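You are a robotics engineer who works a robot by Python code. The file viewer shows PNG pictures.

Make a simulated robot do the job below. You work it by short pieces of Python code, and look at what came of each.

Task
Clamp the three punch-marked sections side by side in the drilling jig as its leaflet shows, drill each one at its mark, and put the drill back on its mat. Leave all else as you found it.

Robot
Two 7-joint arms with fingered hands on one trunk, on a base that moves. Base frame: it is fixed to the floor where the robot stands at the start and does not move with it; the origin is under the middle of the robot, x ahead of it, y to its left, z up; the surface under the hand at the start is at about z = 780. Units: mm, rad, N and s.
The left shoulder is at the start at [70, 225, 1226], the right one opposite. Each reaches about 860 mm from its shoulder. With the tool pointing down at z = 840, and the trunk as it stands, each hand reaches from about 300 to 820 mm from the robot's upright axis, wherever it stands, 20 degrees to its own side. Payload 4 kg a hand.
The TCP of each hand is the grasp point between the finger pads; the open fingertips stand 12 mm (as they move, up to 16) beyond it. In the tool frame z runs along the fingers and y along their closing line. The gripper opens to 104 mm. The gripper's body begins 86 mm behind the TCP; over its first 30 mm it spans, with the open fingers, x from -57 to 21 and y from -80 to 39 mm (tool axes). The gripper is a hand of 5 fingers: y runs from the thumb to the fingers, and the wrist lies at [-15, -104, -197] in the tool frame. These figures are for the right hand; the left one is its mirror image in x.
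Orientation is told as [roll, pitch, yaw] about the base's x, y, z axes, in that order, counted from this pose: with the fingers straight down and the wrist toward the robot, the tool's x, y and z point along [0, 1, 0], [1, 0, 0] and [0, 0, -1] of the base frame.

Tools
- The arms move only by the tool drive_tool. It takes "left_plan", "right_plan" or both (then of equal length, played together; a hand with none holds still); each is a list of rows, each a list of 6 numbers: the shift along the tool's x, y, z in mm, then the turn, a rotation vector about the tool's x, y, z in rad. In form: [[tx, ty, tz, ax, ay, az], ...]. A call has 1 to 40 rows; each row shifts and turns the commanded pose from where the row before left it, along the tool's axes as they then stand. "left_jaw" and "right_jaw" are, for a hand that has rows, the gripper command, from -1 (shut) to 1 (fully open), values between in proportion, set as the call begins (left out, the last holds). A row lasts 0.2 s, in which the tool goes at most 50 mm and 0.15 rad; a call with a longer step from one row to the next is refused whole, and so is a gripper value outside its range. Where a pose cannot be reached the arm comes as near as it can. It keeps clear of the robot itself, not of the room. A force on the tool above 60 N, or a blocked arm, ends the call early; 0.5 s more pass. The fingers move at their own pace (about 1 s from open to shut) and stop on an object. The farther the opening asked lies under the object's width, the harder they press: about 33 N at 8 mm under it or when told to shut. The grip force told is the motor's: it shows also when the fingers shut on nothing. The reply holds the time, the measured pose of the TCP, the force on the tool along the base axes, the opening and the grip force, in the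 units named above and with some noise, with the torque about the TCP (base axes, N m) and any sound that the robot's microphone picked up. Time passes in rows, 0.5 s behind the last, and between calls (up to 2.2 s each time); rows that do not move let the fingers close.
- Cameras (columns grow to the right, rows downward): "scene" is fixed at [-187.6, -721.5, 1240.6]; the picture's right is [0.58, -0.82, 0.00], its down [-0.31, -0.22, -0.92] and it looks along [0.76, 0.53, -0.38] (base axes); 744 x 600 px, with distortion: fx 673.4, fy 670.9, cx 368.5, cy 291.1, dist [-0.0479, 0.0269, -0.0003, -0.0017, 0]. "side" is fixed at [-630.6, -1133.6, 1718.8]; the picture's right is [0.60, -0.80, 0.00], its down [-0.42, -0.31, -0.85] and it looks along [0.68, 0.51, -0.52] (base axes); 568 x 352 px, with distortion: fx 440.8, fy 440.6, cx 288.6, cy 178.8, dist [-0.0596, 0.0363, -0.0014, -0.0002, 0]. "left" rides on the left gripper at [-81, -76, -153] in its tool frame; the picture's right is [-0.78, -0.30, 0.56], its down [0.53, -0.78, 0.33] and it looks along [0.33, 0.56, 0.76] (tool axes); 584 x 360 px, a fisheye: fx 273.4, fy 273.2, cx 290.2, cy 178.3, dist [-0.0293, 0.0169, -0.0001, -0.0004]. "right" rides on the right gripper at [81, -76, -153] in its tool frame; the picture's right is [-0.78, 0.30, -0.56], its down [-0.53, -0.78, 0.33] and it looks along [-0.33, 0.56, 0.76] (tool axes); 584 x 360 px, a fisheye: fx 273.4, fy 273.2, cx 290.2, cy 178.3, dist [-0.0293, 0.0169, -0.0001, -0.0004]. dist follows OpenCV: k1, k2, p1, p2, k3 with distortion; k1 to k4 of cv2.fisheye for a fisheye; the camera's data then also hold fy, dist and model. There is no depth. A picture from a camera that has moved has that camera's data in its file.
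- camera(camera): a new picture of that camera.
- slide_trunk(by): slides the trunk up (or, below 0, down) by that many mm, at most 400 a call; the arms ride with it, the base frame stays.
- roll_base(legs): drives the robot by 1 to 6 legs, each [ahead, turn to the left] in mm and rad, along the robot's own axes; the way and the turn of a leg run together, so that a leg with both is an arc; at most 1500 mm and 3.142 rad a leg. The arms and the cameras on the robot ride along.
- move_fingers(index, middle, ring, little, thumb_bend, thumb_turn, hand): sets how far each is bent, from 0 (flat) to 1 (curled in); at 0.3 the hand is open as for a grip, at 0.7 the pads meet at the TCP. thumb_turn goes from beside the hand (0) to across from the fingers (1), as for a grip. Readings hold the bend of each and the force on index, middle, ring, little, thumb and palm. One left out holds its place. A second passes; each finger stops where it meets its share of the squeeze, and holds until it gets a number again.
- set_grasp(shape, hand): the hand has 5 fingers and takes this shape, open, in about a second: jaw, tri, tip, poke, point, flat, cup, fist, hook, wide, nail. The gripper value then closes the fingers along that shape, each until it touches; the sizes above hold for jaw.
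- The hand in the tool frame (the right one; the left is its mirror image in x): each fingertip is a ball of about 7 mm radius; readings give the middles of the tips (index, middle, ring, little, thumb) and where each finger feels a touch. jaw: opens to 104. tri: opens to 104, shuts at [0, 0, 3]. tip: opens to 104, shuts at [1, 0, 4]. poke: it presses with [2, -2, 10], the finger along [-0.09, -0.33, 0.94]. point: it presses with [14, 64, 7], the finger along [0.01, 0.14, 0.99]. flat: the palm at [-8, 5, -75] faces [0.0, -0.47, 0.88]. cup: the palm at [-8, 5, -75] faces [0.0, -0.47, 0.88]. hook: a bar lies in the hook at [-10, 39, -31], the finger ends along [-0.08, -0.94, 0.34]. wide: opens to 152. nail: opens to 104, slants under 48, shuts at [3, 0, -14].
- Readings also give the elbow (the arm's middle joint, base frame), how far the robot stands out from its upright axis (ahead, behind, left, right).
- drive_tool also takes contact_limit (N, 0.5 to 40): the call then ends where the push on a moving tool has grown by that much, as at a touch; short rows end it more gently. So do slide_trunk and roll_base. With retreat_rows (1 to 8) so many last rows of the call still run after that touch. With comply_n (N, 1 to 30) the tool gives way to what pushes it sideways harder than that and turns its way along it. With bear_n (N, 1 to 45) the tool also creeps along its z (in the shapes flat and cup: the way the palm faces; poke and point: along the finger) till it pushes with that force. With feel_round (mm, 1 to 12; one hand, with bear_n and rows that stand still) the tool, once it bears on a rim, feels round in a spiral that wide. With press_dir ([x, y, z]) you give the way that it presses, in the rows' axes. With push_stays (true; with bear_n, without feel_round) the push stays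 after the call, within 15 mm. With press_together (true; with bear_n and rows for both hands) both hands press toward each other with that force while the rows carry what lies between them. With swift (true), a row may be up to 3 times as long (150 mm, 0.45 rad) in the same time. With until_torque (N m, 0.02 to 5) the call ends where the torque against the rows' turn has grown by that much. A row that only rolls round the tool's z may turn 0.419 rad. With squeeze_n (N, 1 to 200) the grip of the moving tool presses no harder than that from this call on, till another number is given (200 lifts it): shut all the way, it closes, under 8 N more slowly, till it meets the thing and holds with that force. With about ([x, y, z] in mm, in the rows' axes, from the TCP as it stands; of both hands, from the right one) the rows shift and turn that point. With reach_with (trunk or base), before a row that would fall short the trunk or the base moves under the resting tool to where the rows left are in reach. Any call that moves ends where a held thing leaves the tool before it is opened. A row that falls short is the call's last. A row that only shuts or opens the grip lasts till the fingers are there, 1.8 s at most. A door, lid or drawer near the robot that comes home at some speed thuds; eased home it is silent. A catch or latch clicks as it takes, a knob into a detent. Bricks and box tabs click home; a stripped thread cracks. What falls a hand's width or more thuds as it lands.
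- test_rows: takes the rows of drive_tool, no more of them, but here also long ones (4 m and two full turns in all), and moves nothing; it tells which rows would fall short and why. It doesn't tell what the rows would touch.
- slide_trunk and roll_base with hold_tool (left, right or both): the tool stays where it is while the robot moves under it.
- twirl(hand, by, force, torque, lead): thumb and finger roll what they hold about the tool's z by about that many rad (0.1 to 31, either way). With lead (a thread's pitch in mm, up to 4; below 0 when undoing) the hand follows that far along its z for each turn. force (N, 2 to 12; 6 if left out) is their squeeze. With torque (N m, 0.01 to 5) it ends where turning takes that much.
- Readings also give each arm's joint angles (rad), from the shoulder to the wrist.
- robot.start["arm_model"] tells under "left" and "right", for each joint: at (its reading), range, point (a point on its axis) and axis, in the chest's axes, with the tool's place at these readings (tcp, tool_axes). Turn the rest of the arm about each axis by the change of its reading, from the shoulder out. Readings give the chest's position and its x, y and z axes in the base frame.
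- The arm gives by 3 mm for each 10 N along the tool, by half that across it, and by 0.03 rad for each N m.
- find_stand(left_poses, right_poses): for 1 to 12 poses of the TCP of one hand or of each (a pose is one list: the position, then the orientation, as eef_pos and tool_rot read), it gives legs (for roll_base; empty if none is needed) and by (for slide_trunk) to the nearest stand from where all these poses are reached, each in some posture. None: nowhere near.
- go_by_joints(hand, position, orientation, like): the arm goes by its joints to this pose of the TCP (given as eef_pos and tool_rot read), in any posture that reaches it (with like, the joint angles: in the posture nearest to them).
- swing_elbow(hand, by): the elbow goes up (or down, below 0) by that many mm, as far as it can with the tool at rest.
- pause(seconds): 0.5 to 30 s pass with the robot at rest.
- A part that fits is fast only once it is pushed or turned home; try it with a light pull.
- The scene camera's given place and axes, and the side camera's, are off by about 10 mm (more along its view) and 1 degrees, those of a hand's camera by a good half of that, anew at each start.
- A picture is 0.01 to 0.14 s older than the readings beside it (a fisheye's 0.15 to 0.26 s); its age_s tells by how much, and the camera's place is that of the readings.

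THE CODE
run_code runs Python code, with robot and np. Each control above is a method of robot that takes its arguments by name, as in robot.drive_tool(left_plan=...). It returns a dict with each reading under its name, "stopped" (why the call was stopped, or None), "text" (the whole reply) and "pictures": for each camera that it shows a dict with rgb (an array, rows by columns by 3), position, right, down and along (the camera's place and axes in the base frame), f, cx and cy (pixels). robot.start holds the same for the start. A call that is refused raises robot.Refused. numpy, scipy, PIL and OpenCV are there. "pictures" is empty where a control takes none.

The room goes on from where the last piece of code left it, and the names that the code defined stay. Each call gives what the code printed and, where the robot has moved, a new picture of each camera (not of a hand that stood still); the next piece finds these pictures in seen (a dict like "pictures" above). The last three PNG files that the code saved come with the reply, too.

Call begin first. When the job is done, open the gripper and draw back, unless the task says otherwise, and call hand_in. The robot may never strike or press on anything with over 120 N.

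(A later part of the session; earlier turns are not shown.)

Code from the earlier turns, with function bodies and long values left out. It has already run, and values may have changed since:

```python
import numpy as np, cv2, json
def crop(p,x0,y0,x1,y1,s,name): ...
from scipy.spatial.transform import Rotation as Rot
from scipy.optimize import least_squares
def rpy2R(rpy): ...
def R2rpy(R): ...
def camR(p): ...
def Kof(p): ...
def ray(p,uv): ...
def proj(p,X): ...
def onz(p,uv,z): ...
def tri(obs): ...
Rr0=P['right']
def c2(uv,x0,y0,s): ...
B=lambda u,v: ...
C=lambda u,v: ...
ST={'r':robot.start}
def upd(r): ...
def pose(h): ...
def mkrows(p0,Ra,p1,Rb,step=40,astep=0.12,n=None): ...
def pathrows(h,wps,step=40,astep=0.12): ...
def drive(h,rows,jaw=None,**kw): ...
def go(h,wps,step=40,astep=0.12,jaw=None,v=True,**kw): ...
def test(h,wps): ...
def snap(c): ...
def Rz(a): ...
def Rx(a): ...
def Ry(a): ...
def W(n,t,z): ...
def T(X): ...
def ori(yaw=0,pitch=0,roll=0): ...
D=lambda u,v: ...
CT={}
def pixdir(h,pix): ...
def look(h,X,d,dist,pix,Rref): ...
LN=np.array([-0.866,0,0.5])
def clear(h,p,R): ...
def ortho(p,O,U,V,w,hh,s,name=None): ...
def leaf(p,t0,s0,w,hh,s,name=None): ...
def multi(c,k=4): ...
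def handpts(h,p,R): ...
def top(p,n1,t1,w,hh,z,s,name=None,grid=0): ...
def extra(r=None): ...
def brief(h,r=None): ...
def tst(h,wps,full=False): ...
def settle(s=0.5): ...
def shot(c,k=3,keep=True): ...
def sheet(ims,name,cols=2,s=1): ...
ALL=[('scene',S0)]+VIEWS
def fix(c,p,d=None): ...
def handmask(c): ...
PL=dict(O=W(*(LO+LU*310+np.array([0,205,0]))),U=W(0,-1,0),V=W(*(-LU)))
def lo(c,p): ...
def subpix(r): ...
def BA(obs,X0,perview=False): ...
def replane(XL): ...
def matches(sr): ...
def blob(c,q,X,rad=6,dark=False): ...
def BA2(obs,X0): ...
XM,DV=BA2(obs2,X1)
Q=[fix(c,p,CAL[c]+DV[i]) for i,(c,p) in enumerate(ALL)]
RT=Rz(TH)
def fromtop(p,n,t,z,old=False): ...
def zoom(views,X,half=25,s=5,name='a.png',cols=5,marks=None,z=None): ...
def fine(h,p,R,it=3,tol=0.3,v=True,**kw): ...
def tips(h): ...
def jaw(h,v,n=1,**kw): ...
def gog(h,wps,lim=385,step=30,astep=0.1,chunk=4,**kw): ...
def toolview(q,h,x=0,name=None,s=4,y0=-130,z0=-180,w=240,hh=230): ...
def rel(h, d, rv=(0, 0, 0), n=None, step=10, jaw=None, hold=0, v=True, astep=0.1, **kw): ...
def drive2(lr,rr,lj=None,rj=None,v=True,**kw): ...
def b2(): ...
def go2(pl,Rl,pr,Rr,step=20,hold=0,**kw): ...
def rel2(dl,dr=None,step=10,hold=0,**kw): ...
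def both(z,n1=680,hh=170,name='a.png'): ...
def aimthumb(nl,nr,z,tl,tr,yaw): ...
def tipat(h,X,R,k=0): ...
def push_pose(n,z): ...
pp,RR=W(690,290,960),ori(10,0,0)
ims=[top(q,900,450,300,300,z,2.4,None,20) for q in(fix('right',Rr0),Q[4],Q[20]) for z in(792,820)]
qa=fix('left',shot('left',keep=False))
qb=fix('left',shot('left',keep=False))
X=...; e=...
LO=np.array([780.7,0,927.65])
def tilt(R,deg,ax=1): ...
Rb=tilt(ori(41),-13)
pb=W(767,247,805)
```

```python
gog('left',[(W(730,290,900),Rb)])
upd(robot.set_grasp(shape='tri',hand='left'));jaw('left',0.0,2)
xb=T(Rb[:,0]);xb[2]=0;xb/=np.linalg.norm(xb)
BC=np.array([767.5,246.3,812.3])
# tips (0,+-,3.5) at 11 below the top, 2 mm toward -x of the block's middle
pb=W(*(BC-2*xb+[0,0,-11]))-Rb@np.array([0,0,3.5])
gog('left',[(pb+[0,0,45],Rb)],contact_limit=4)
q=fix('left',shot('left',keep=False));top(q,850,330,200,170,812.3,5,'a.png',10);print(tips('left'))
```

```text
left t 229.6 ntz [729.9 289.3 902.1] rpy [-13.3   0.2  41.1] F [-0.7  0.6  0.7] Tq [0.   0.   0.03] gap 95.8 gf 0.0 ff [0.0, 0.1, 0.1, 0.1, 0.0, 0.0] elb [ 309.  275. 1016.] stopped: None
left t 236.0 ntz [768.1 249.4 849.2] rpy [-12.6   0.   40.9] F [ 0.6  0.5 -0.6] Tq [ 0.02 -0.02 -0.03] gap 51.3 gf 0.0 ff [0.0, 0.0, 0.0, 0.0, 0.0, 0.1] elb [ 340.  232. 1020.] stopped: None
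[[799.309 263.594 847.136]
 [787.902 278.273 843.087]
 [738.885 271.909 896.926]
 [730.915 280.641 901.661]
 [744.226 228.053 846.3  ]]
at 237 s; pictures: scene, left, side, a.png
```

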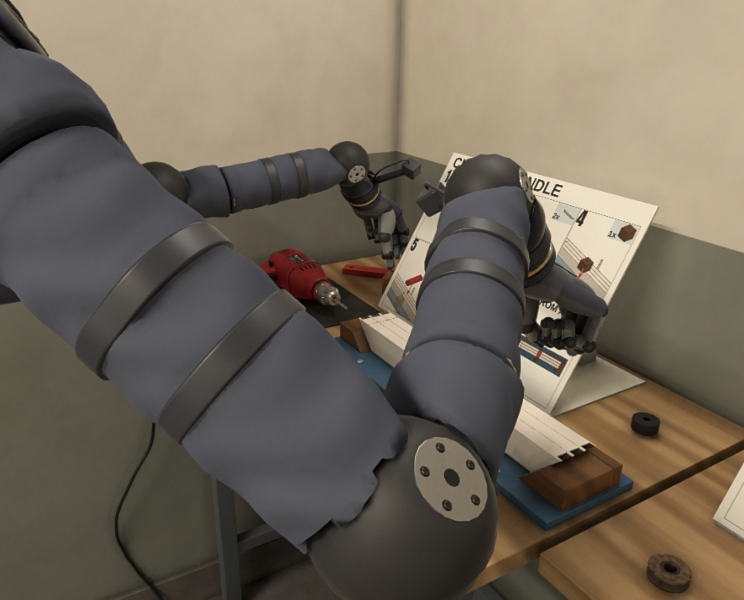

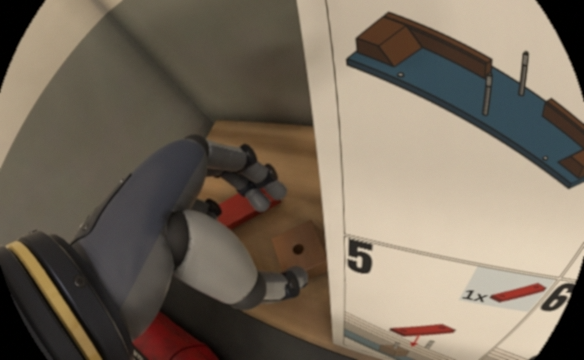

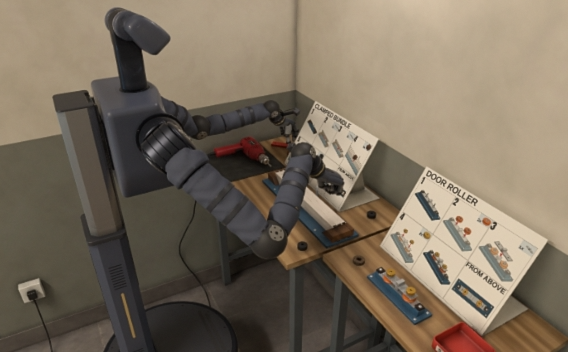

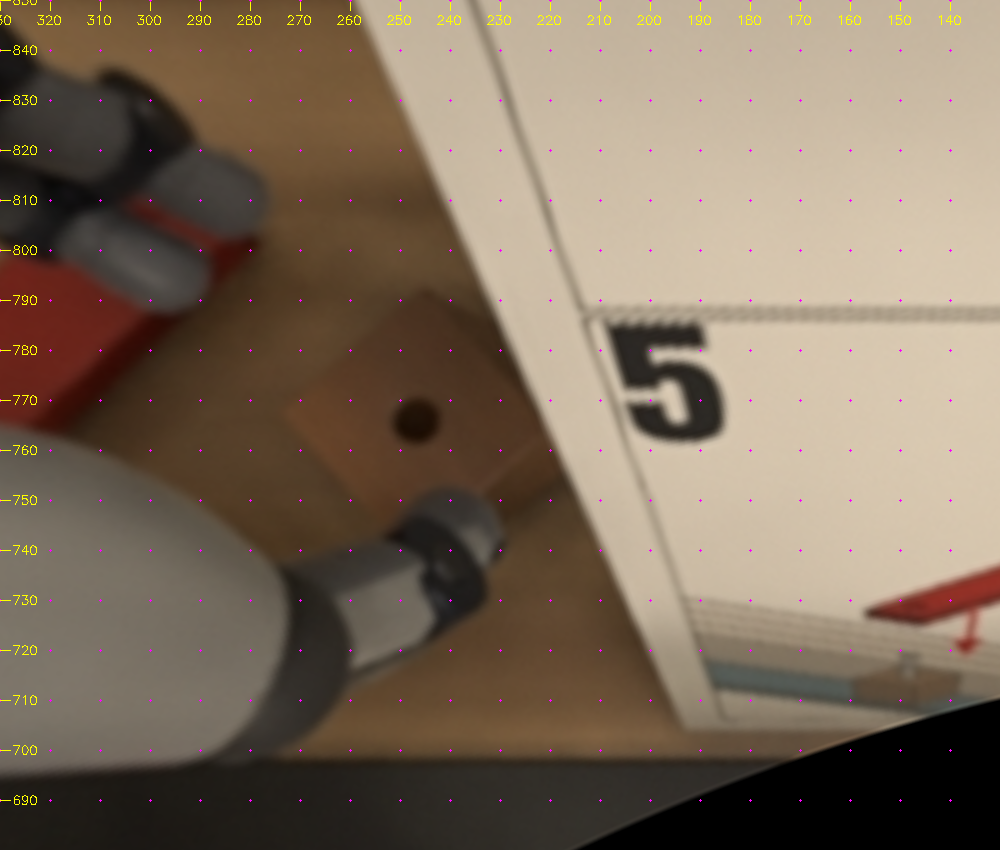

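```python
go('left',[(pb+W(-1,0.3,0),Rb)],step=5,contact_limit=3)
if not ST['r']['stopped']:
    r=drive('left',[[0]*6]*4,-1,squeeze_n=14);brief('left');print(r['left_fingertips'])
    GB=pose('left')
    rel('left',(0,0,20),step=5);rel('left',(-10,15,50),step=10,hold=1)
    print(ST['r']['left_fingertips'])
```

```text
left t 238.8 ntz [768.7 245.3 803.8] rpy [-13.1  -0.1  41. ] F [ 0.3 -0.2 -0.6] Tq [ 0.01 -0.   -0.03] gap 51.3 gf 0.0 ff [0.1, 0.1, 0.0, 0.1, 0.0, 0.1] elb [ 342.  219. 1014.] stopped: None
left t 240.7 ntz [768.6 245.5 804. ] rpy [-13.   -0.1  41. ] F [-0.5 -0.   0.2] Tq [0.   0.   0.01] gap 33.8 gf 14.1 ff [7.1, 5.6, 0.0, 0.0, 12.7, 0.0] elb [ 342.  219. 1014.] stopped: None
   >> left_mean force: [0.02, -0.15, 0.0]
   >> left_touch: [[-8.7, 17.4, 3.9], [9.3, 17.9, 2.8], -, -, [0.1, -19.6, 2.9]]
   >> right_mean force: [0.04, 0.0, 0.18]
[[-9.7, 22.7, 4.2], [9.0, 23.7, 2.7], [24.4, -6.9, -61.5], [35.5, -7.9, -67.5], [0.3, -24.5, 2.8]]
left t 242.0 ntz [767.5 243.7 824.5] rpy [-13.1  -0.2  41. ] F [ 0.3 -0.3 -0.1] Tq [-0.04  0.01 -0.01] gap 33.8 gf 13.8 ff [6.8, 6.1, 0.1, 0.0, 12.9, 0.0] elb [ 338.  224. 1012.] stopped: None
   >> left_touch: [[-9.0, 18.1, 4.5], [8.7, 18.2, 3.5], -, -, [1.1, -20.1, 2.6]]
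left t 243.5 ntz [756.8 258.6 874.5] rpy [-13.1  -0.2  41. ] F [-0.3  0.5  0.2] Tq [-0.   -0.02 -0.03] gap 33.8 gf 14.3 ff [6.7, 6.2, 0.0, 0.0, 12.9, 0.0] elb [ 332.  249. 1016.] stopped: None
   >> left_touch: [[-9.2, 18.4, 4.1], [9.1, 18.0, 3.8], -, -, [0.8, -20.3, 3.0]]
[[-9.7, 22.7, 4.2], [9.0, 23.7, 2.7], [25.1, -5.3, -65.1], [37.6, -7.0, -71.2], [1.4, -25.2, 3.0]]
at 244 s; pictures: scene, left, side
```

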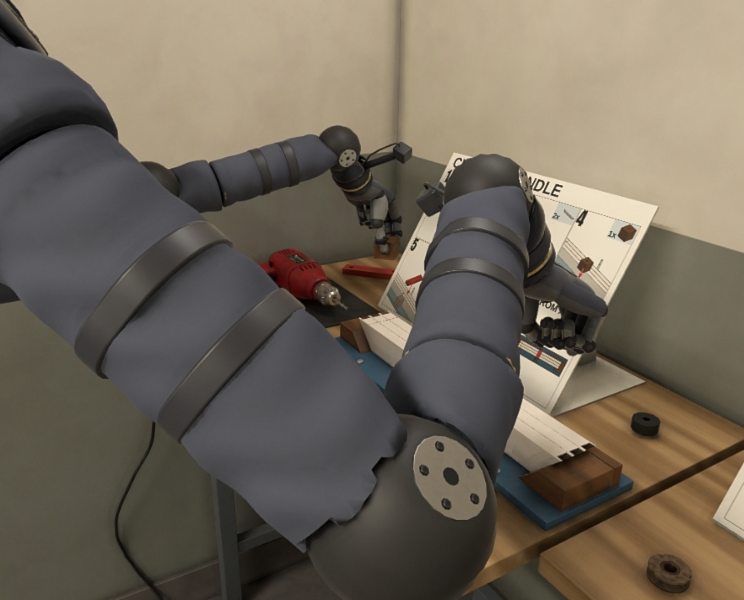

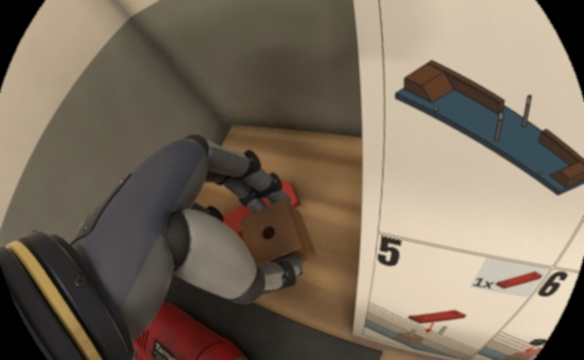

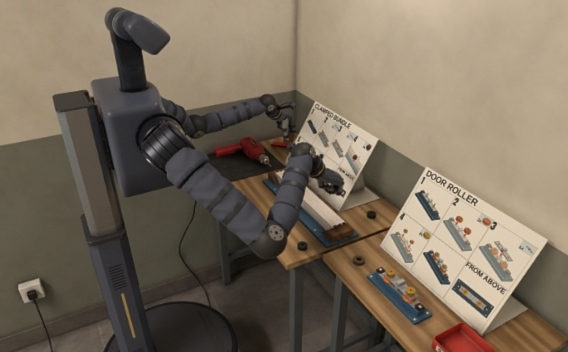

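```python
go('right',[(W(560,-360,930),ori(0))])
Rb2=tilt(ori(-90),-13)
wp=[(W(640,200,930),tilt(ori(30),-13)),(W(560,20,930),tilt(ori(-20),-13)),(W(560,-90,930),tilt(ori(-60),-13)),(W(569,-134,915),Rb2),(W(569,-134,816),Rb2)]
tst('left',wp,True)
```

```text
right t 244.4 ntz [ 561.8 -359.   928.7] rpy [-0.1  0.   0. ] F [ 0.5 -0.4  0.2] Tq [0. 0. 0.] gap 0.0 gf 0.1 ff [0.0, 0.1, 0.0, 0.0, 0.1, 0.0] elb [ 220. -569. 1057.] stopped: None
   >> left_touch: [[-8.3, 17.8, 4.2], [8.7, 17.5, 2.8], -, -, [0.9, -19.7, 3.2]]
   test: every row is in reach
left fingertips at the last pose, as now bent (base frame): [[445.0, -374.0, 814.0], [462.0, -382.0, 811.0], [501.0, -369.0, 874.0], [514.0, -374.0, 877.0], [474.0, -335.0, 813.0]]
at 244 s; pictures: scene, right, side
```

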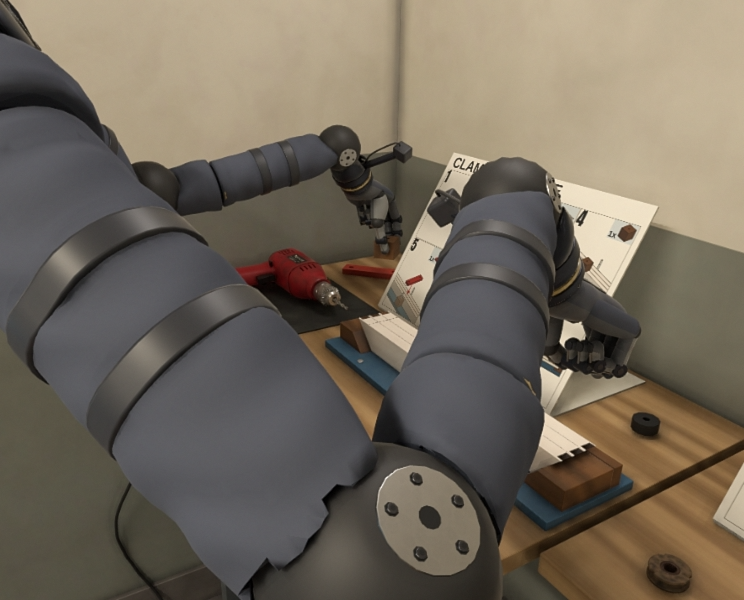

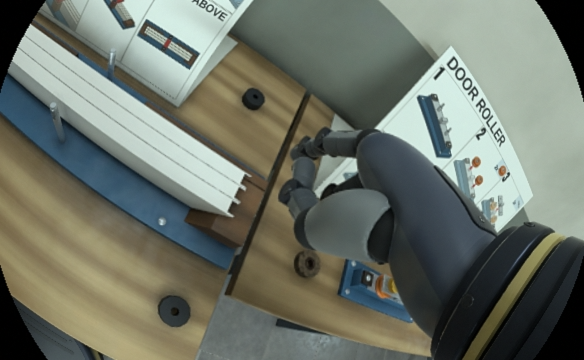

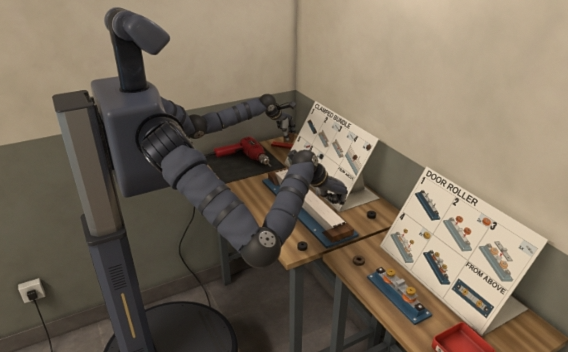

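```python
ok=gog('left',wp[:4])
upd(robot.set_grasp(shape='fist',hand='right'))
for d,pix,ref in[((0.85,0.25,-0.45),(150,130),ori(0)),((0.6,0.7,-0.4),(150,130),ori(20)),((0.1,0.93,-0.35),(150,130),ori(45)),((0.6,0.7,-0.4),(100,200),ori(0))]:
    pp,RR=look('right',W(569.5,-134,865),W(*d),200,pix,ref);clear('right',pp,RR);print('   cam',T(pp+RR@CT['right'][0]),'wrist',T(pp+RR@[-15,-104,-197]));tst('right',[(pp,RR)])
```

```text
left t 254.3 ntz [ 568.4 -133.2  914.4] rpy [-13.1   0.2 -90. ] F [ 0.2  0.1 -0.4] Tq [-0.01 -0.    0.02] gap 31.9 gf 13.4 ff [7.3, 5.4, 0.0, 0.0, 12.8, 0.0] elb [ 378.  144. 1045.] stopped: None
   >> left_touch: [[-7.7, 17.7, 4.4], [9.6, 17.9, 3.8], -, -, [-1.5, -20.9, 2.9]]
tcp [ 544.444 -251.847  856.246] rpy [  9.982 -32.037  -5.489] leaflet gap 162.388061354304 zmin 830.1580535938833 tmax -154.49553366684185
   cam [ 398.427 -184.315  955.568] wrist [ 350.931 -282.395  963.343]
   test: every row is in reach
tcp [ 603.65  -246.581  837.584] rpy [ 20.595 -31.382  17.989] leaflet gap 114.06061182701137 zmin 802.6783320596256 tmax -218.2471242386918
   cam [ 450.096 -273.305  944.603] wrist [ 456.218 -382.073  936.356]
   test: every row is in reach
tcp [ 654.872 -209.116  824.239] rpy [ 28.276 -30.401  46.087] leaflet gap -1.4476952568117056 zmin 783.3411089068339 tmax -179.16952766078745
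   cam [ 549.474 -320.242  935.091] wrist [ 611.007 -408.281  915.119]
   test: every row is in reach
tcp [ 606.255 -261.204  838.708] rpy [ 43.031 -30.318 -12.341] leaflet gap 108.6709785613584 zmin 785.8650177993504 tmax -234.30587847414026
   cam [ 450.096 -273.305  944.603] wrist [ 421.513 -369.622  901.683]
   test: every row is in reach
at 256 s; pictures: scene, left, side
```

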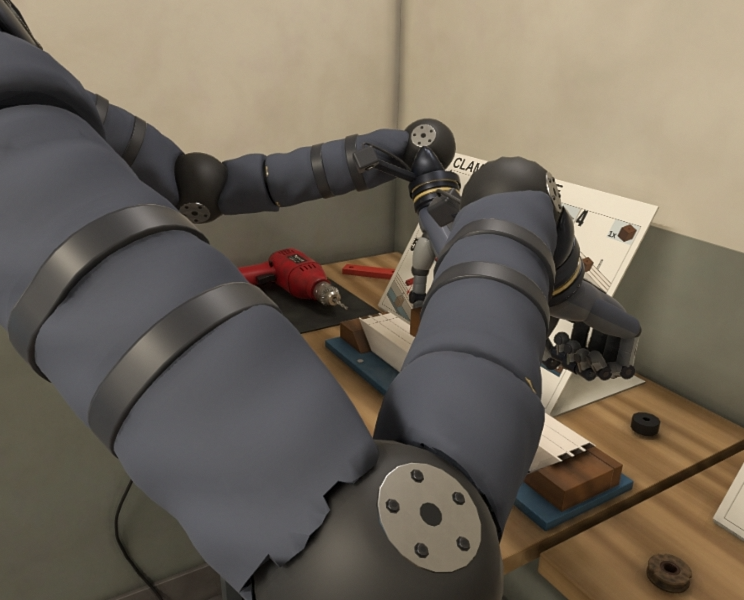

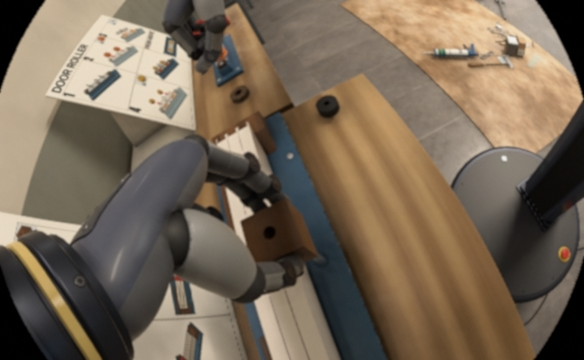

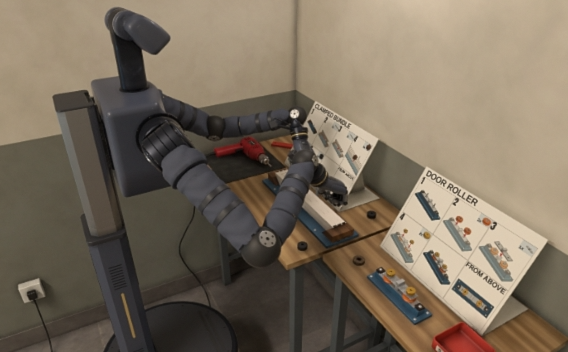

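```python
pp,RR=look('right',W(569.5,-134,875),W(0.82,0.4,-0.42),205,(150,130),ori(0));clear('right',pp,RR)
go('right',[(W(520,-300,910),ori(0,-15,5)),(pp,RR)],step=20,astep=0.08)
go('left',[(W(569,-133.5,890),Rb2)],step=6,contact_limit=3)
def wire(q,segs,box,s,col=(0,255,0)):
    x0,y0,x1,y1=box
    im=cv2.resize(q['rgb'][y0:y1,x0:x1],None,fx=s,fy=s,interpolation=cv2.INTER_CUBIC).copy()
    for sg in segs:
        c=col
        if isinstance(sg,tuple): sg,c=sg
        sg=np.array(sg,float);pts=np.concatenate([np.linspace(sg[i],sg[i+1],6) for i in range(len(sg)-1)])
        uv=(proj(q,pts)-[x0,y0]+.5)*s-.5
        cv2.polylines(im,[(uv*16).round().astype(np.int32)],False,c,1,cv2.LINE_AA,4)
    return im
def boxsegs(c,R,hs):
    out=[]
    for ax in range(3):
        o=[a for a in range(3) if a!=ax]
        for a in(-1,1):
            for b in(-1,1):
                v=np.zeros((2,3));v[:,ax]=[-1,1];v[:,o[0]]=a;v[:,o[1]]=b;out.append(c+(v*hs)@R.T)
    return out
def circ(c,R,r): 
    a=np.linspace(0,2*np.pi,25);return c+np.c_[r*np.cos(a),r*np.sin(a),0*a]@R.T
def around(q,X,hw=45,hh=None):
    hh=hh or hw;u,v=proj(q,X)[0];H,Wd=q['rgb'].shape[:2]
    x0=int(np.clip(u-hw,0,Wd-2*hw));y0=int(np.clip(v-hh,0,H-2*hh));return (x0,y0,x0+2*hw,y0+2*hh)
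SF=np.array([569.5,-134.1,860.3]);SR=np.array([659.0,-134.1,860.3])
def studsegs(): return [(circ(W(*S),RT,3.5),(255,255,0)) for S in(SF,SR)]+[([W(*S),W(S[0],S[1],792)],(255,255,0)) for S in(SF,SR)]
# block in the tool frame, from the grasp
BT=(GB[1].T@(W(767.3,246.3,796.3)-GB[0]),GB[1].T@RT@Rz(np.radians(41)))
def blockview(ql,qr):
    p,R=pose('left');c=p+R@BT[0];Rk=R@BT[1];print('block top',T(c+Rk[:,2]*16),'bottom',T(c-Rk[:,2]*16),np.degrees(Rot.from_matrix(RT.T@Rk).as_euler('xyz')))
    sg=boxsegs(c,Rk,np.array([19,19,16]))+[circ(c+Rk[:,2]*16,Rk,4.5)]+studsegs()
    sheet([wire(q,sg,around(q,c-[0,0,15],65),7) for q in(ql,qr)],'a.png',2)
ql=fix('left',shot('left',keep=False));qr=fix('right',multi('right'));blockview(ql,qr)
```

```text
tcp [ 553.954 -254.167  854.834] rpy [ 17.665 -31.373  -2.916] leaflet gap 156.81851061667118 zmin 822.497894038047 tmax -183.619080554298
right t 258.2 ntz [ 555.8 -256.9  854.4] rpy [ 17.2 -31.2  -2.6] F [ 0.2 -0.1  0.2] Tq [-0.   -0.02 -0.01] gap 0.0 gf 0.0 ff [0.0, 0.0, 0.1, 0.0, 0.0, 0.0] elb [ 122. -511.  962.] stopped: None
   >> left_touch: [[-9.3, 17.6, 4.7], [9.2, 17.9, 4.1], -, -, [0.0, -19.5, 3.0]]
left t 259.7 ntz [ 567.5 -133.3  890.6] rpy [-12.9   0.2 -89.9] F [-0.7  0.9  0.4] Tq [0.01 0.   0.01] gap 31.1 gf 13.2 ff [7.3, 5.4, 0.1, 0.1, 12.7, 0.0] elb [ 371.  142. 1037.] stopped: None
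   >> left_touch: [[-9.2, 18.3, 3.7], [8.8, 18.0, 3.6], -, -, [-0.8, -19.5, 2.8]]
block top [ 569.    -132.887  899.204] bottom [ 569.032 -132.695  867.205] [  0.057   0.344 -89.978]
at 260 s; pictures: scene, right, left, side, a.png
```

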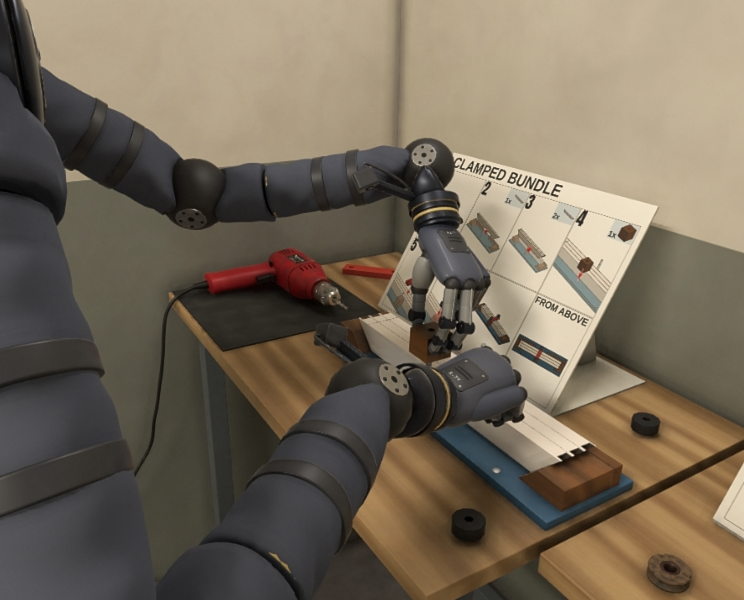

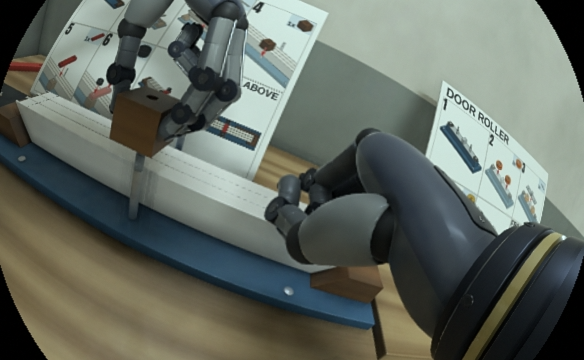

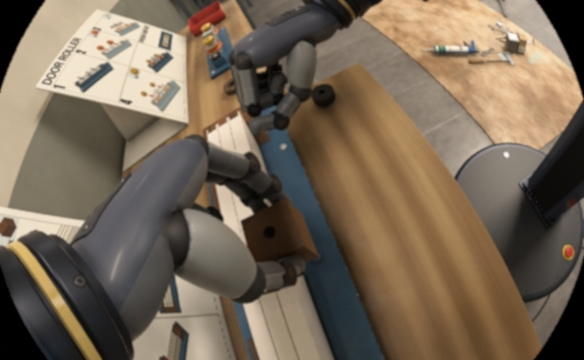

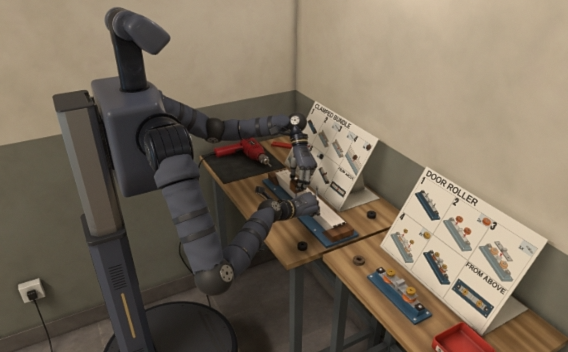

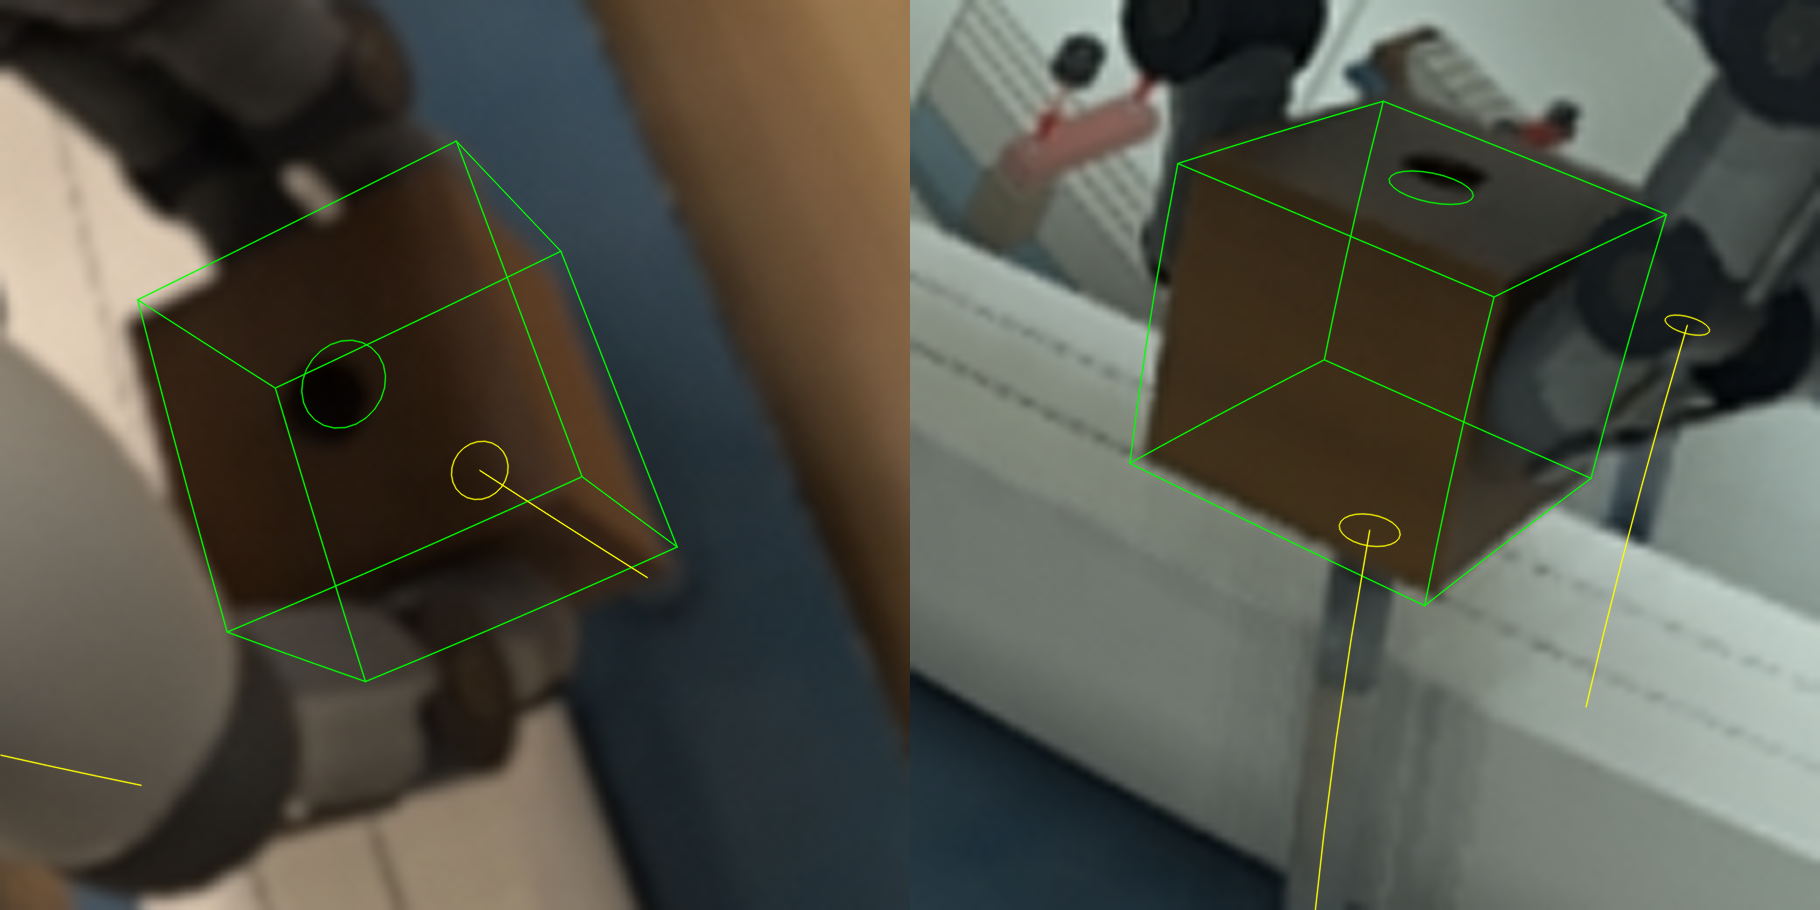

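```python
def unz(box,s,u,v): return ((u+.5)/s-.5+box[0],(v+.5)/s-.5+box[1])
p,R=pose('left');c=p+R@BT[0]
bl=around(ql,c-[0,0,15],65);br=around(qr,c-[0,0,15],65)
def reloc(c,q,v=True):
    # refine a hand picture's pose on the leaflet's print and the screw heads
    g0=lo(*ALL[0])[0] if False else REF
    im=ortho(q,PL['O'],PL['U'],PL['V'],440,320,s_);q2=dict(q);q2['rgb']=handmask(c)
    m=np.pad(ortho(q2,PL['O'],PL['U'],PL['V'],440,320,s_)>250,80)
    g=np.pad(cv2.GaussianBlur(cv2.cvtColor(im,cv2.COLOR_RGB2GRAY).astype(np.float32),(0,0),1.6),80);hw=22;sr=10;Xs=[];U=[]
    for x,y in RPTS:
        r=cv2.matchTemplate(g[y-hw-sr:y+hw+sr+1,x-hw-sr:x+hw+sr+1],REF[y-hw:y+hw+1,x-hw:x+hw+1],cv2.TM_CCOEFF_NORMED);a=subpix(r)
        if a is None or a[2]<0.93: continue
        xx,yy=x-sr+a[0],y-sr+a[1]
        if not m[int(yy)-hw:int(yy)+hw,int(xx)-hw:int(xx)+hw].all(): continue
        U.append(proj(q,PL['O']+PL['U']*(xx-80+.5)/s_+PL['V']*(yy-80+.5)/s_)[0]);Xs.append(PL['O']+PL['U']*(x-80+.5)/s_+PL['V']*(y-80+.5)/s_)
    nl=len(U)
    for X in XM[-2:]:
        b=blob(c,q,X,9)
        if b is not None: U+=[b]*2;Xs+=[X]*2
    if not U: print('no landmarks');return q
    U=np.array(U);Xs=np.array(Xs);sig=np.array([.8,.8,.8,.003,.003,.003])
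    o=least_squares(lambda d:np.r_[(proj(fix(c,q,d),Xs)-U).ravel()/0.3,d/sig],np.zeros(6),loss='soft_l1',f_scale=2,x_scale=sig)
    if v:print(c,'leaflet',nl,'screws',(len(U)-nl)//2,'before',(proj(q,Xs)-U).mean(0).round(2),'rms',(proj(fix(c,q,o.x),Xs)-U).std().round(2),o.x[:3].round(2),(o.x[3:]*1e3).round(1))
    return fix(c,q,o.x)
s_=2.0
_im=ortho(Q[0],PL['O'],PL['U'],PL['V'],440,320,s_);_g=cv2.GaussianBlur(cv2.cvtColor(_im,cv2.COLOR_RGB2GRAY).astype(np.float32),(0,0),1.6)
RPTS=[(x+80,y+80) for x,y in cv2.goodFeaturesToTrack(_g,110,0.005,26,blockSize=15).reshape(-1,2).astype(int) if not(y>560 or x<45 or x>840 or y<25 or (y>490 and 520<x<660) or (x<170 and y<90))]
REF=np.pad(_g,80)
ql2=reloc('left',ql);qr2=reloc('right',qr)
for n,a,b in[('hole',(326,398),(532,172)),('front right top',(443,163),(596,277)),('front right bottom',(549,265),(527,591)),('front left bottom',(655,564),(238,449))]:
    X,e=tri([(ql2,unz(bl,7,*a)),(qr2,unz(br,7,*b))]);print(n,T(X),e)
print('stud in right view',proj(qr2,W(569.5,-134.1,846)),unz(br,7,449,620))
```

```text
no landmarks
right leaflet 35 screws 2 before [0.25 0.04] rms 0.12 [-0.4   0.38  0.37] [0.5 1.  1.8]
hole [ 571.211 -132.354  899.757] [0.4, 0.4]
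front right top [ 552.49  -150.864  899.344] [0.8, 0.8]
front right bottom [ 552.29  -151.269  867.029] [0.6, 0.6]
front left bottom [ 553.261 -113.309  867.23 ] [0.5, 0.5]
stud in right view [[138.331 164.138]] (139.71428571428572, 161.14285714285714)
at 260 s; pictures: none, as the robot has not moved
```

```python
p,R=pose('left')
HB=R.T@(W(571.3,-132.3,867.3)-p)   # bottom mouth of the hole in the tool frame
def mouth(h='left',H=None):
    p,R=pose(h);return T(p+R@(HB if H is None else H))
def servo(h,H,target,tol=0.45,it=6,gain=0.8,ztol=1.0):
    for k in range(it):
        e=np.array(target)-mouth(h,H)
        if np.hypot(*e[:2])<tol and abs(e[2])<ztol:break
        rel(h,e*(gain if np.linalg.norm(e)<4 else 1),step=4,hold=1,v=False)
        print('   ',mouth(h,H).round(2))
servo('left',HB,(569.5,-134.1,863.5))
rel('left',(0,0,-12),step=1,contact_limit=2);print(mouth())
```

```text
[ 569.83 -134.39  862.4 ]
    [ 571.05 -132.96  863.7 ]
    [ 569.82 -134.84  863.8 ]
    [ 569.56 -134.39  863.89]
left t 265.6 ntz [ 565.1 -135.5  876.9] rpy [-12.9   0.2 -89.9] F [ 0.1 -0.7 -0.5] Tq [ 0.   -0.01 -0.02] gap 31.1 gf 13.7 ff [6.5, 6.3, 0.0, 0.0, 12.9, 0.1] elb [ 365.  141. 1030.] stopped: None
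   >> left_touch: [[-8.8, 17.7, 4.2], [9.3, 17.5, 4.1], -, -, [0.2, -20.1, 2.1]]
[ 568.891 -134.493  853.3  ]
at 266 s; pictures: scene, left, side
```

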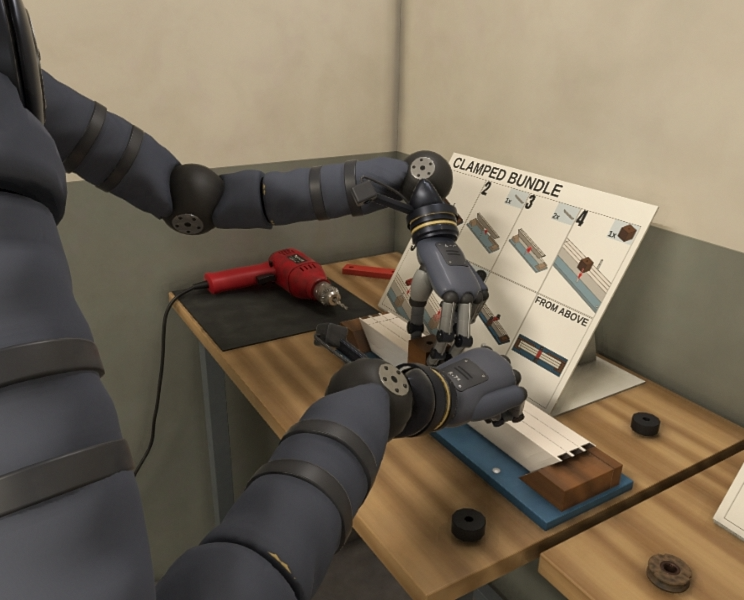

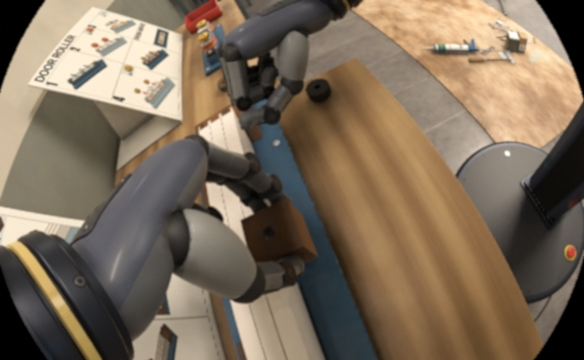

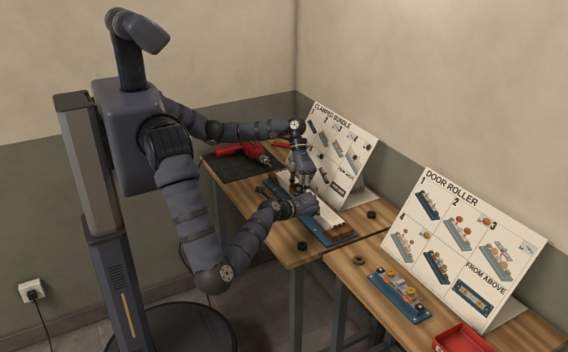

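```python
rel('left',(0.3,0,-10),(0,0,1.0),step=2,contact_limit=3);print(mouth())
if not ST['r']['stopped']:
    rel('left',(0,0,-56),step=2,contact_limit=3.5);print(mouth())
qr=fix('right',shot('right',keep=False));crop(qr,0,60,300,300,4,'a.png')
```

```text
left t 267.2 ntz [ 565.  -134.3  863.5] rpy [-13.    0.2 -89. ] F [ 0.2  0.3 -0.1] Tq [0.   0.02 0.  ] gap 31.1 gf 14.1 ff [6.7, 6.4, 0.1, 0.0, 12.9, 0.0] elb [ 366.  141. 1024.] stopped: None
   >> left_touch: [[-9.0, 18.1, 3.7], [9.8, 17.8, 4.1], -, -, [0.3, -19.6, 3.3]]
[ 568.67  -133.331  839.895]
left t 273.1 ntz [ 567.4 -135.3  816.3] rpy [-13.    0.1 -89. ] F [-0.6 -0.1  0.6] Tq [-0.06  0.02 -0.01] gap 31.7 gf 13.8 ff [7.8, 6.1, 0.0, 0.1, 13.9, 0.0] elb [ 359.  131. 1015.] stopped: stopped in row 27 (left hand): the force on the tool changed by as much as was asked; the commanded pose now lies on the row's line, as far along as the tool got
   >> left_touch: [[-8.9, 17.6, 3.4], [8.9, 18.4, 4.7], -, -, [-1.1, -19.5, 3.5]]
   >> stopped in row 27 (left hand): the force on the tool changed by as much as was asked; the commanded pose now lies on the row's line, as far along as the tool got
[ 571.096 -134.364  792.693]
at 274 s; pictures: scene, left, side, a.png
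```

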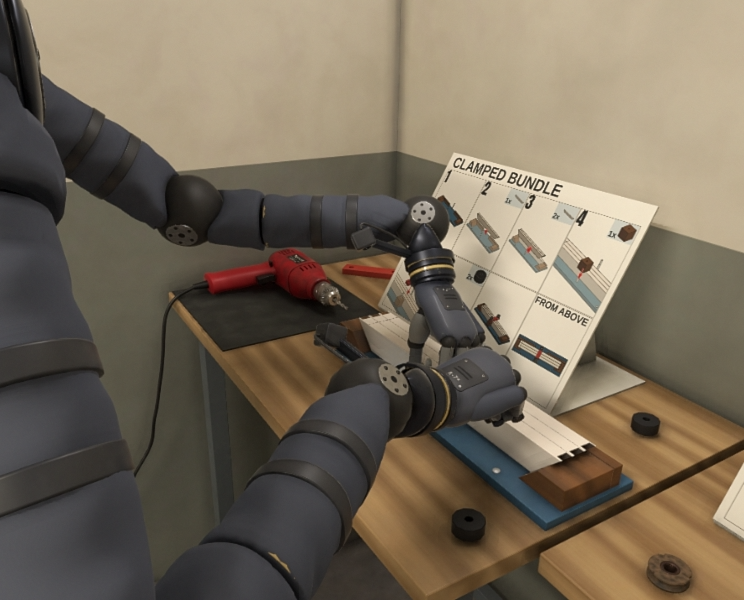

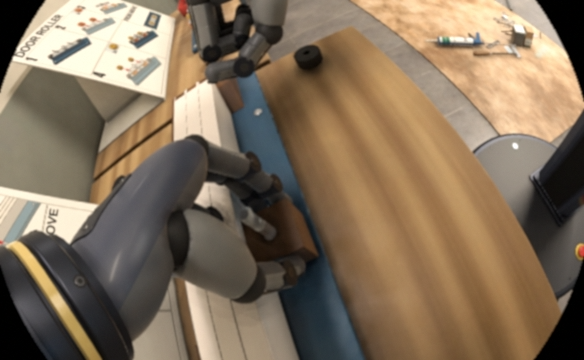

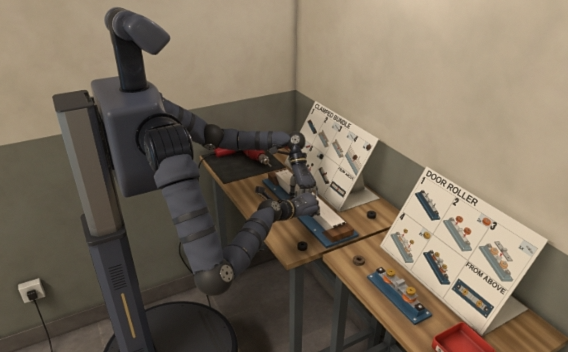

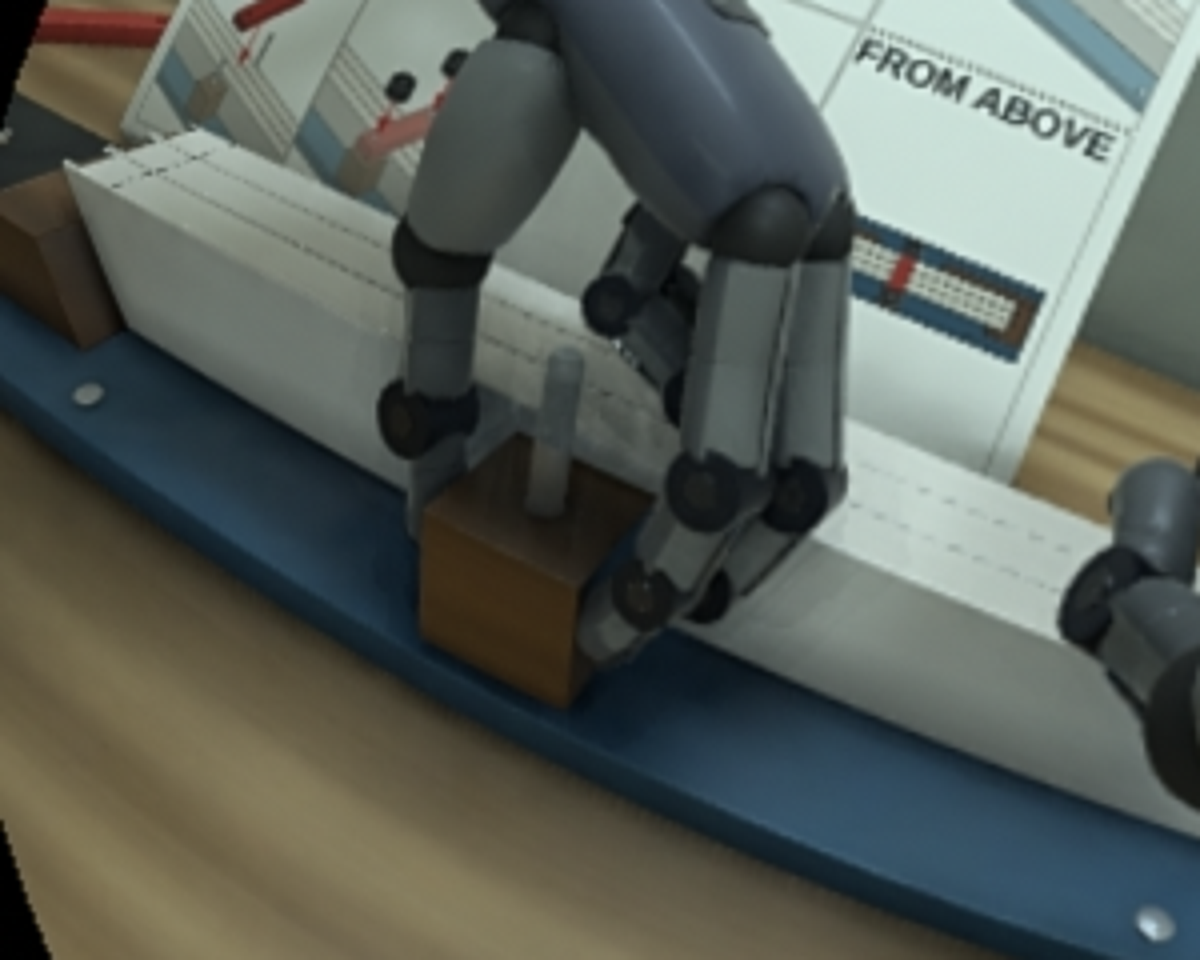

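```python
rel('left',(-1,0,-0.5),hold=1,v=False)
jaw('left',-0.05,3);rel('left',(-1,0,25),step=6);rel('left',(0,0,75),step=15)
qr=fix('right',shot('right',keep=False));crop(qr,0,60,300,300,3,'a.png')
ok=gog('left',[(W(560,-60,940),ori(-55)),(W(580,60,940),ori(-10)),(W(660,250,930),ori(35))])
Rbar=ori(43.4);BARC=np.array([781.3,350.3,790])
tst('left',[(W(781,350,850),Rbar),(W(781,350,790),Rbar)],True);print(ST['r']['chest position'])
```

```text
left t 277.4 ntz [ 564.4 -135.4  840.4] rpy [-13.    0.2 -89. ] F [ 0.3 -0.5  0.1] Tq [ 0.03 -0.03  0.  ] gap 49.0 gf 0.1 ff [0.0, 0.0, 0.0, 0.1, 0.1, 0.1] elb [ 360.  136. 1018.] stopped: None
left t 278.9 ntz [ 563.9 -135.5  914.6] rpy [-12.9   0.2 -89. ] F [-0.1  0.5  0.2] Tq [ 0.   -0.01  0.02] gap 49.0 gf 0.0 ff [0.0, 0.0, 0.0, 0.0, 0.0, 0.0] elb [ 371.  144. 1034.] stopped: None
left t 286.4 ntz [660.5 251.8 928. ] rpy [ 0.  -0.1 35.2] F [-0.2 -0.1  0.3] Tq [-0.02 -0.07 -0.01] gap 49.0 gf 0.1 ff [0.0, 0.0, 0.0, 0.0, 0.0, 0.0] elb [ 295.  287. 1001.] stopped: None
   test: left hand would fall short: row 2 (row 2: the arm is stretched; short by 44.0 mm and 0.0 rad; the last pose is in reach with the trunk moved by -50.0 mm; with reach_with the robot looks for a place from which the rows are in reach)
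left fingertips at the last pose, as now bent (base frame): [[889.0, -3.0, 787.0], [882.0, 13.0, 787.0], [841.0, 16.0, 846.0], [835.0, 26.0, 852.0], [824.0, -16.0, 788.0]]
[-5.6, -91.6, 1225.8]
at 286 s; pictures: scene, left, side, a.png
```

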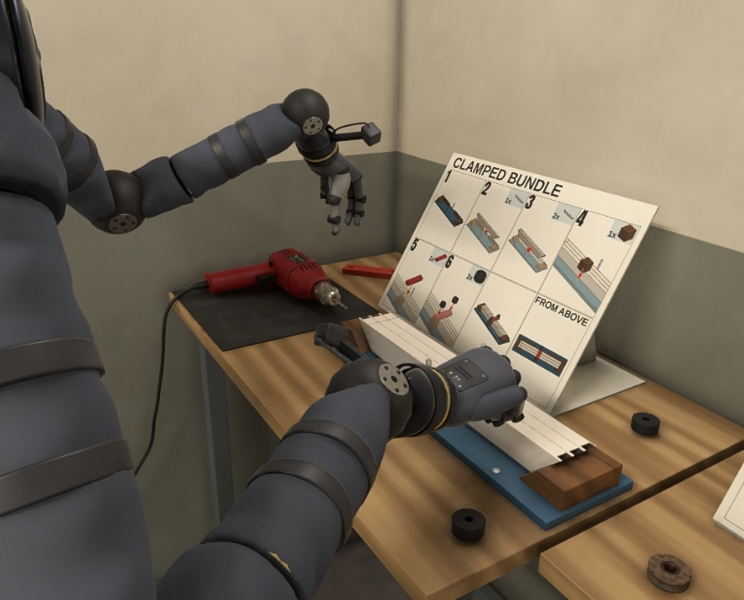

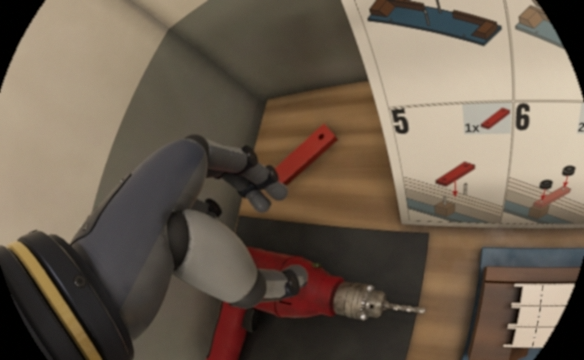

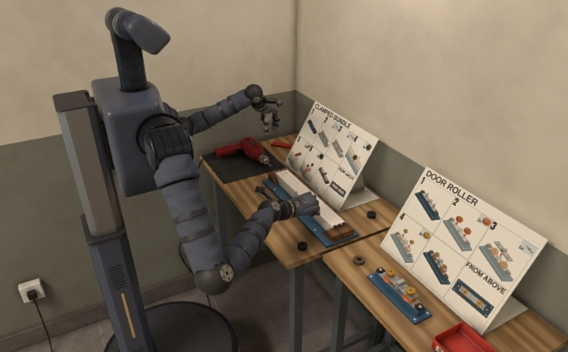

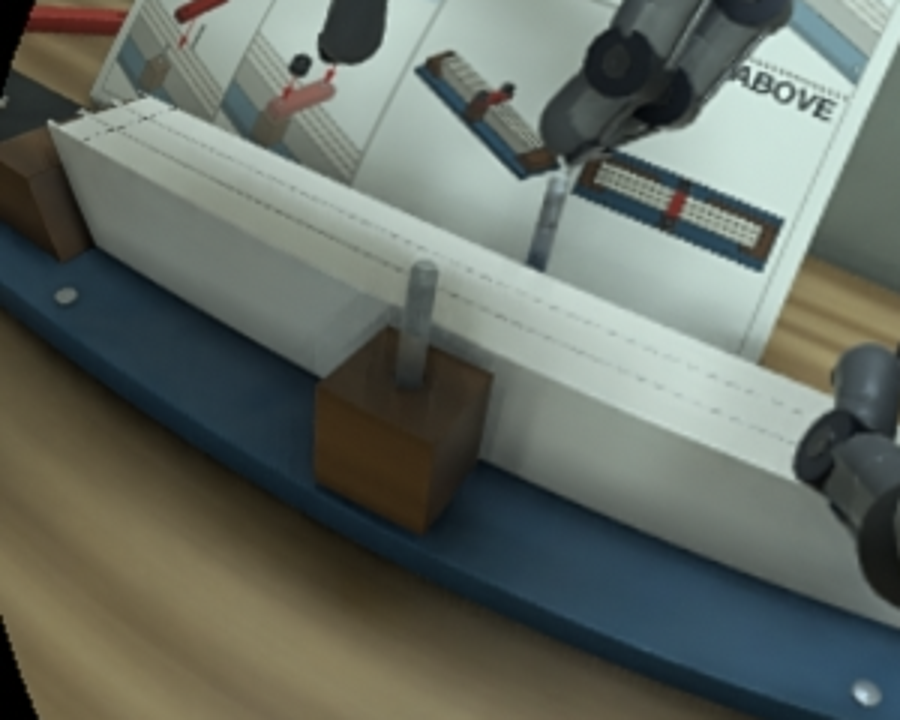

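```python
go('right',[(W(530,-300,920),ori(0,-25,10))],step=20)
r=upd(robot.slide_trunk(by=-100,hold_tool='both'));b2();print(r['chest position'])
tst('left',[(W(781,350,850),Rbar),(W(781,350,790),Rbar)],True)
jaw('left',-0.15,2)
gog('left',[(W(740,320,890),Rbar),(W(781.3,350.3,825),Rbar)],step=15)
q=fix('left',shot('left',keep=False));top(q,860,430,200,170,790,5,'a.png',10);print(tips('left'))
```

```text
right t 287.7 ntz [ 528.7 -300.5  919.2] rpy [ 10.  -25.    0.3] F [ 0.   0.2 -0.2] Tq [0.02 0.02 0.01] gap 0.0 gf 0.0 ff [0.0, 0.1, 0.0, 0.0, 0.0, 0.0] elb [ 138. -571. 1027.] stopped: None
left ntz [662.6 250.6 928.1] rpy [ 0.2 -0.3 35.1] F [-0.2  0.4  0.5] gap 49.0 ff [0.1, 0.0, 0.0, 0.0, 0.0, 0.0] elb [331. 287. 943.]
right ntz [ 530.5 -300.5  920.5] rpy [ 10.1 -25.1   0.3] F [ 0.2 -0.4 -0.4] gap 0.0 ff [0.1, 0.0, 0.1, 0.0, 0.0, 0.1] elb [ 177. -590.  963.]
[-6.1, -92.3, 1125.7]
   test: every row is in reach
left fingertips at the last pose, as now bent (base frame): [[887.0, -1.0, 785.0], [881.0, 14.0, 785.0], [840.0, 18.0, 844.0], [834.0, 28.0, 850.0], [823.0, -14.0, 786.0]]
left t 295.7 ntz [780.  350.5 825.9] rpy [-0.3  0.2 43.6] F [ 0.   0.1 -0.8] Tq [ 0.03 -0.01 -0.03] gap 44.4 gf 0.1 ff [0.0, 0.0, 0.1, 0.0, 0.1, 0.0] elb [ 384.  250. 1003.] stopped: None
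[[807.182 363.737 821.731]
 [795.86  375.885 822.648]
 [757.928 364.392 880.401]
 [749.745 371.694 886.85 ]
 [757.888 330.078 823.118]]
at 296 s; pictures: scene, right, left, side, a.png
```

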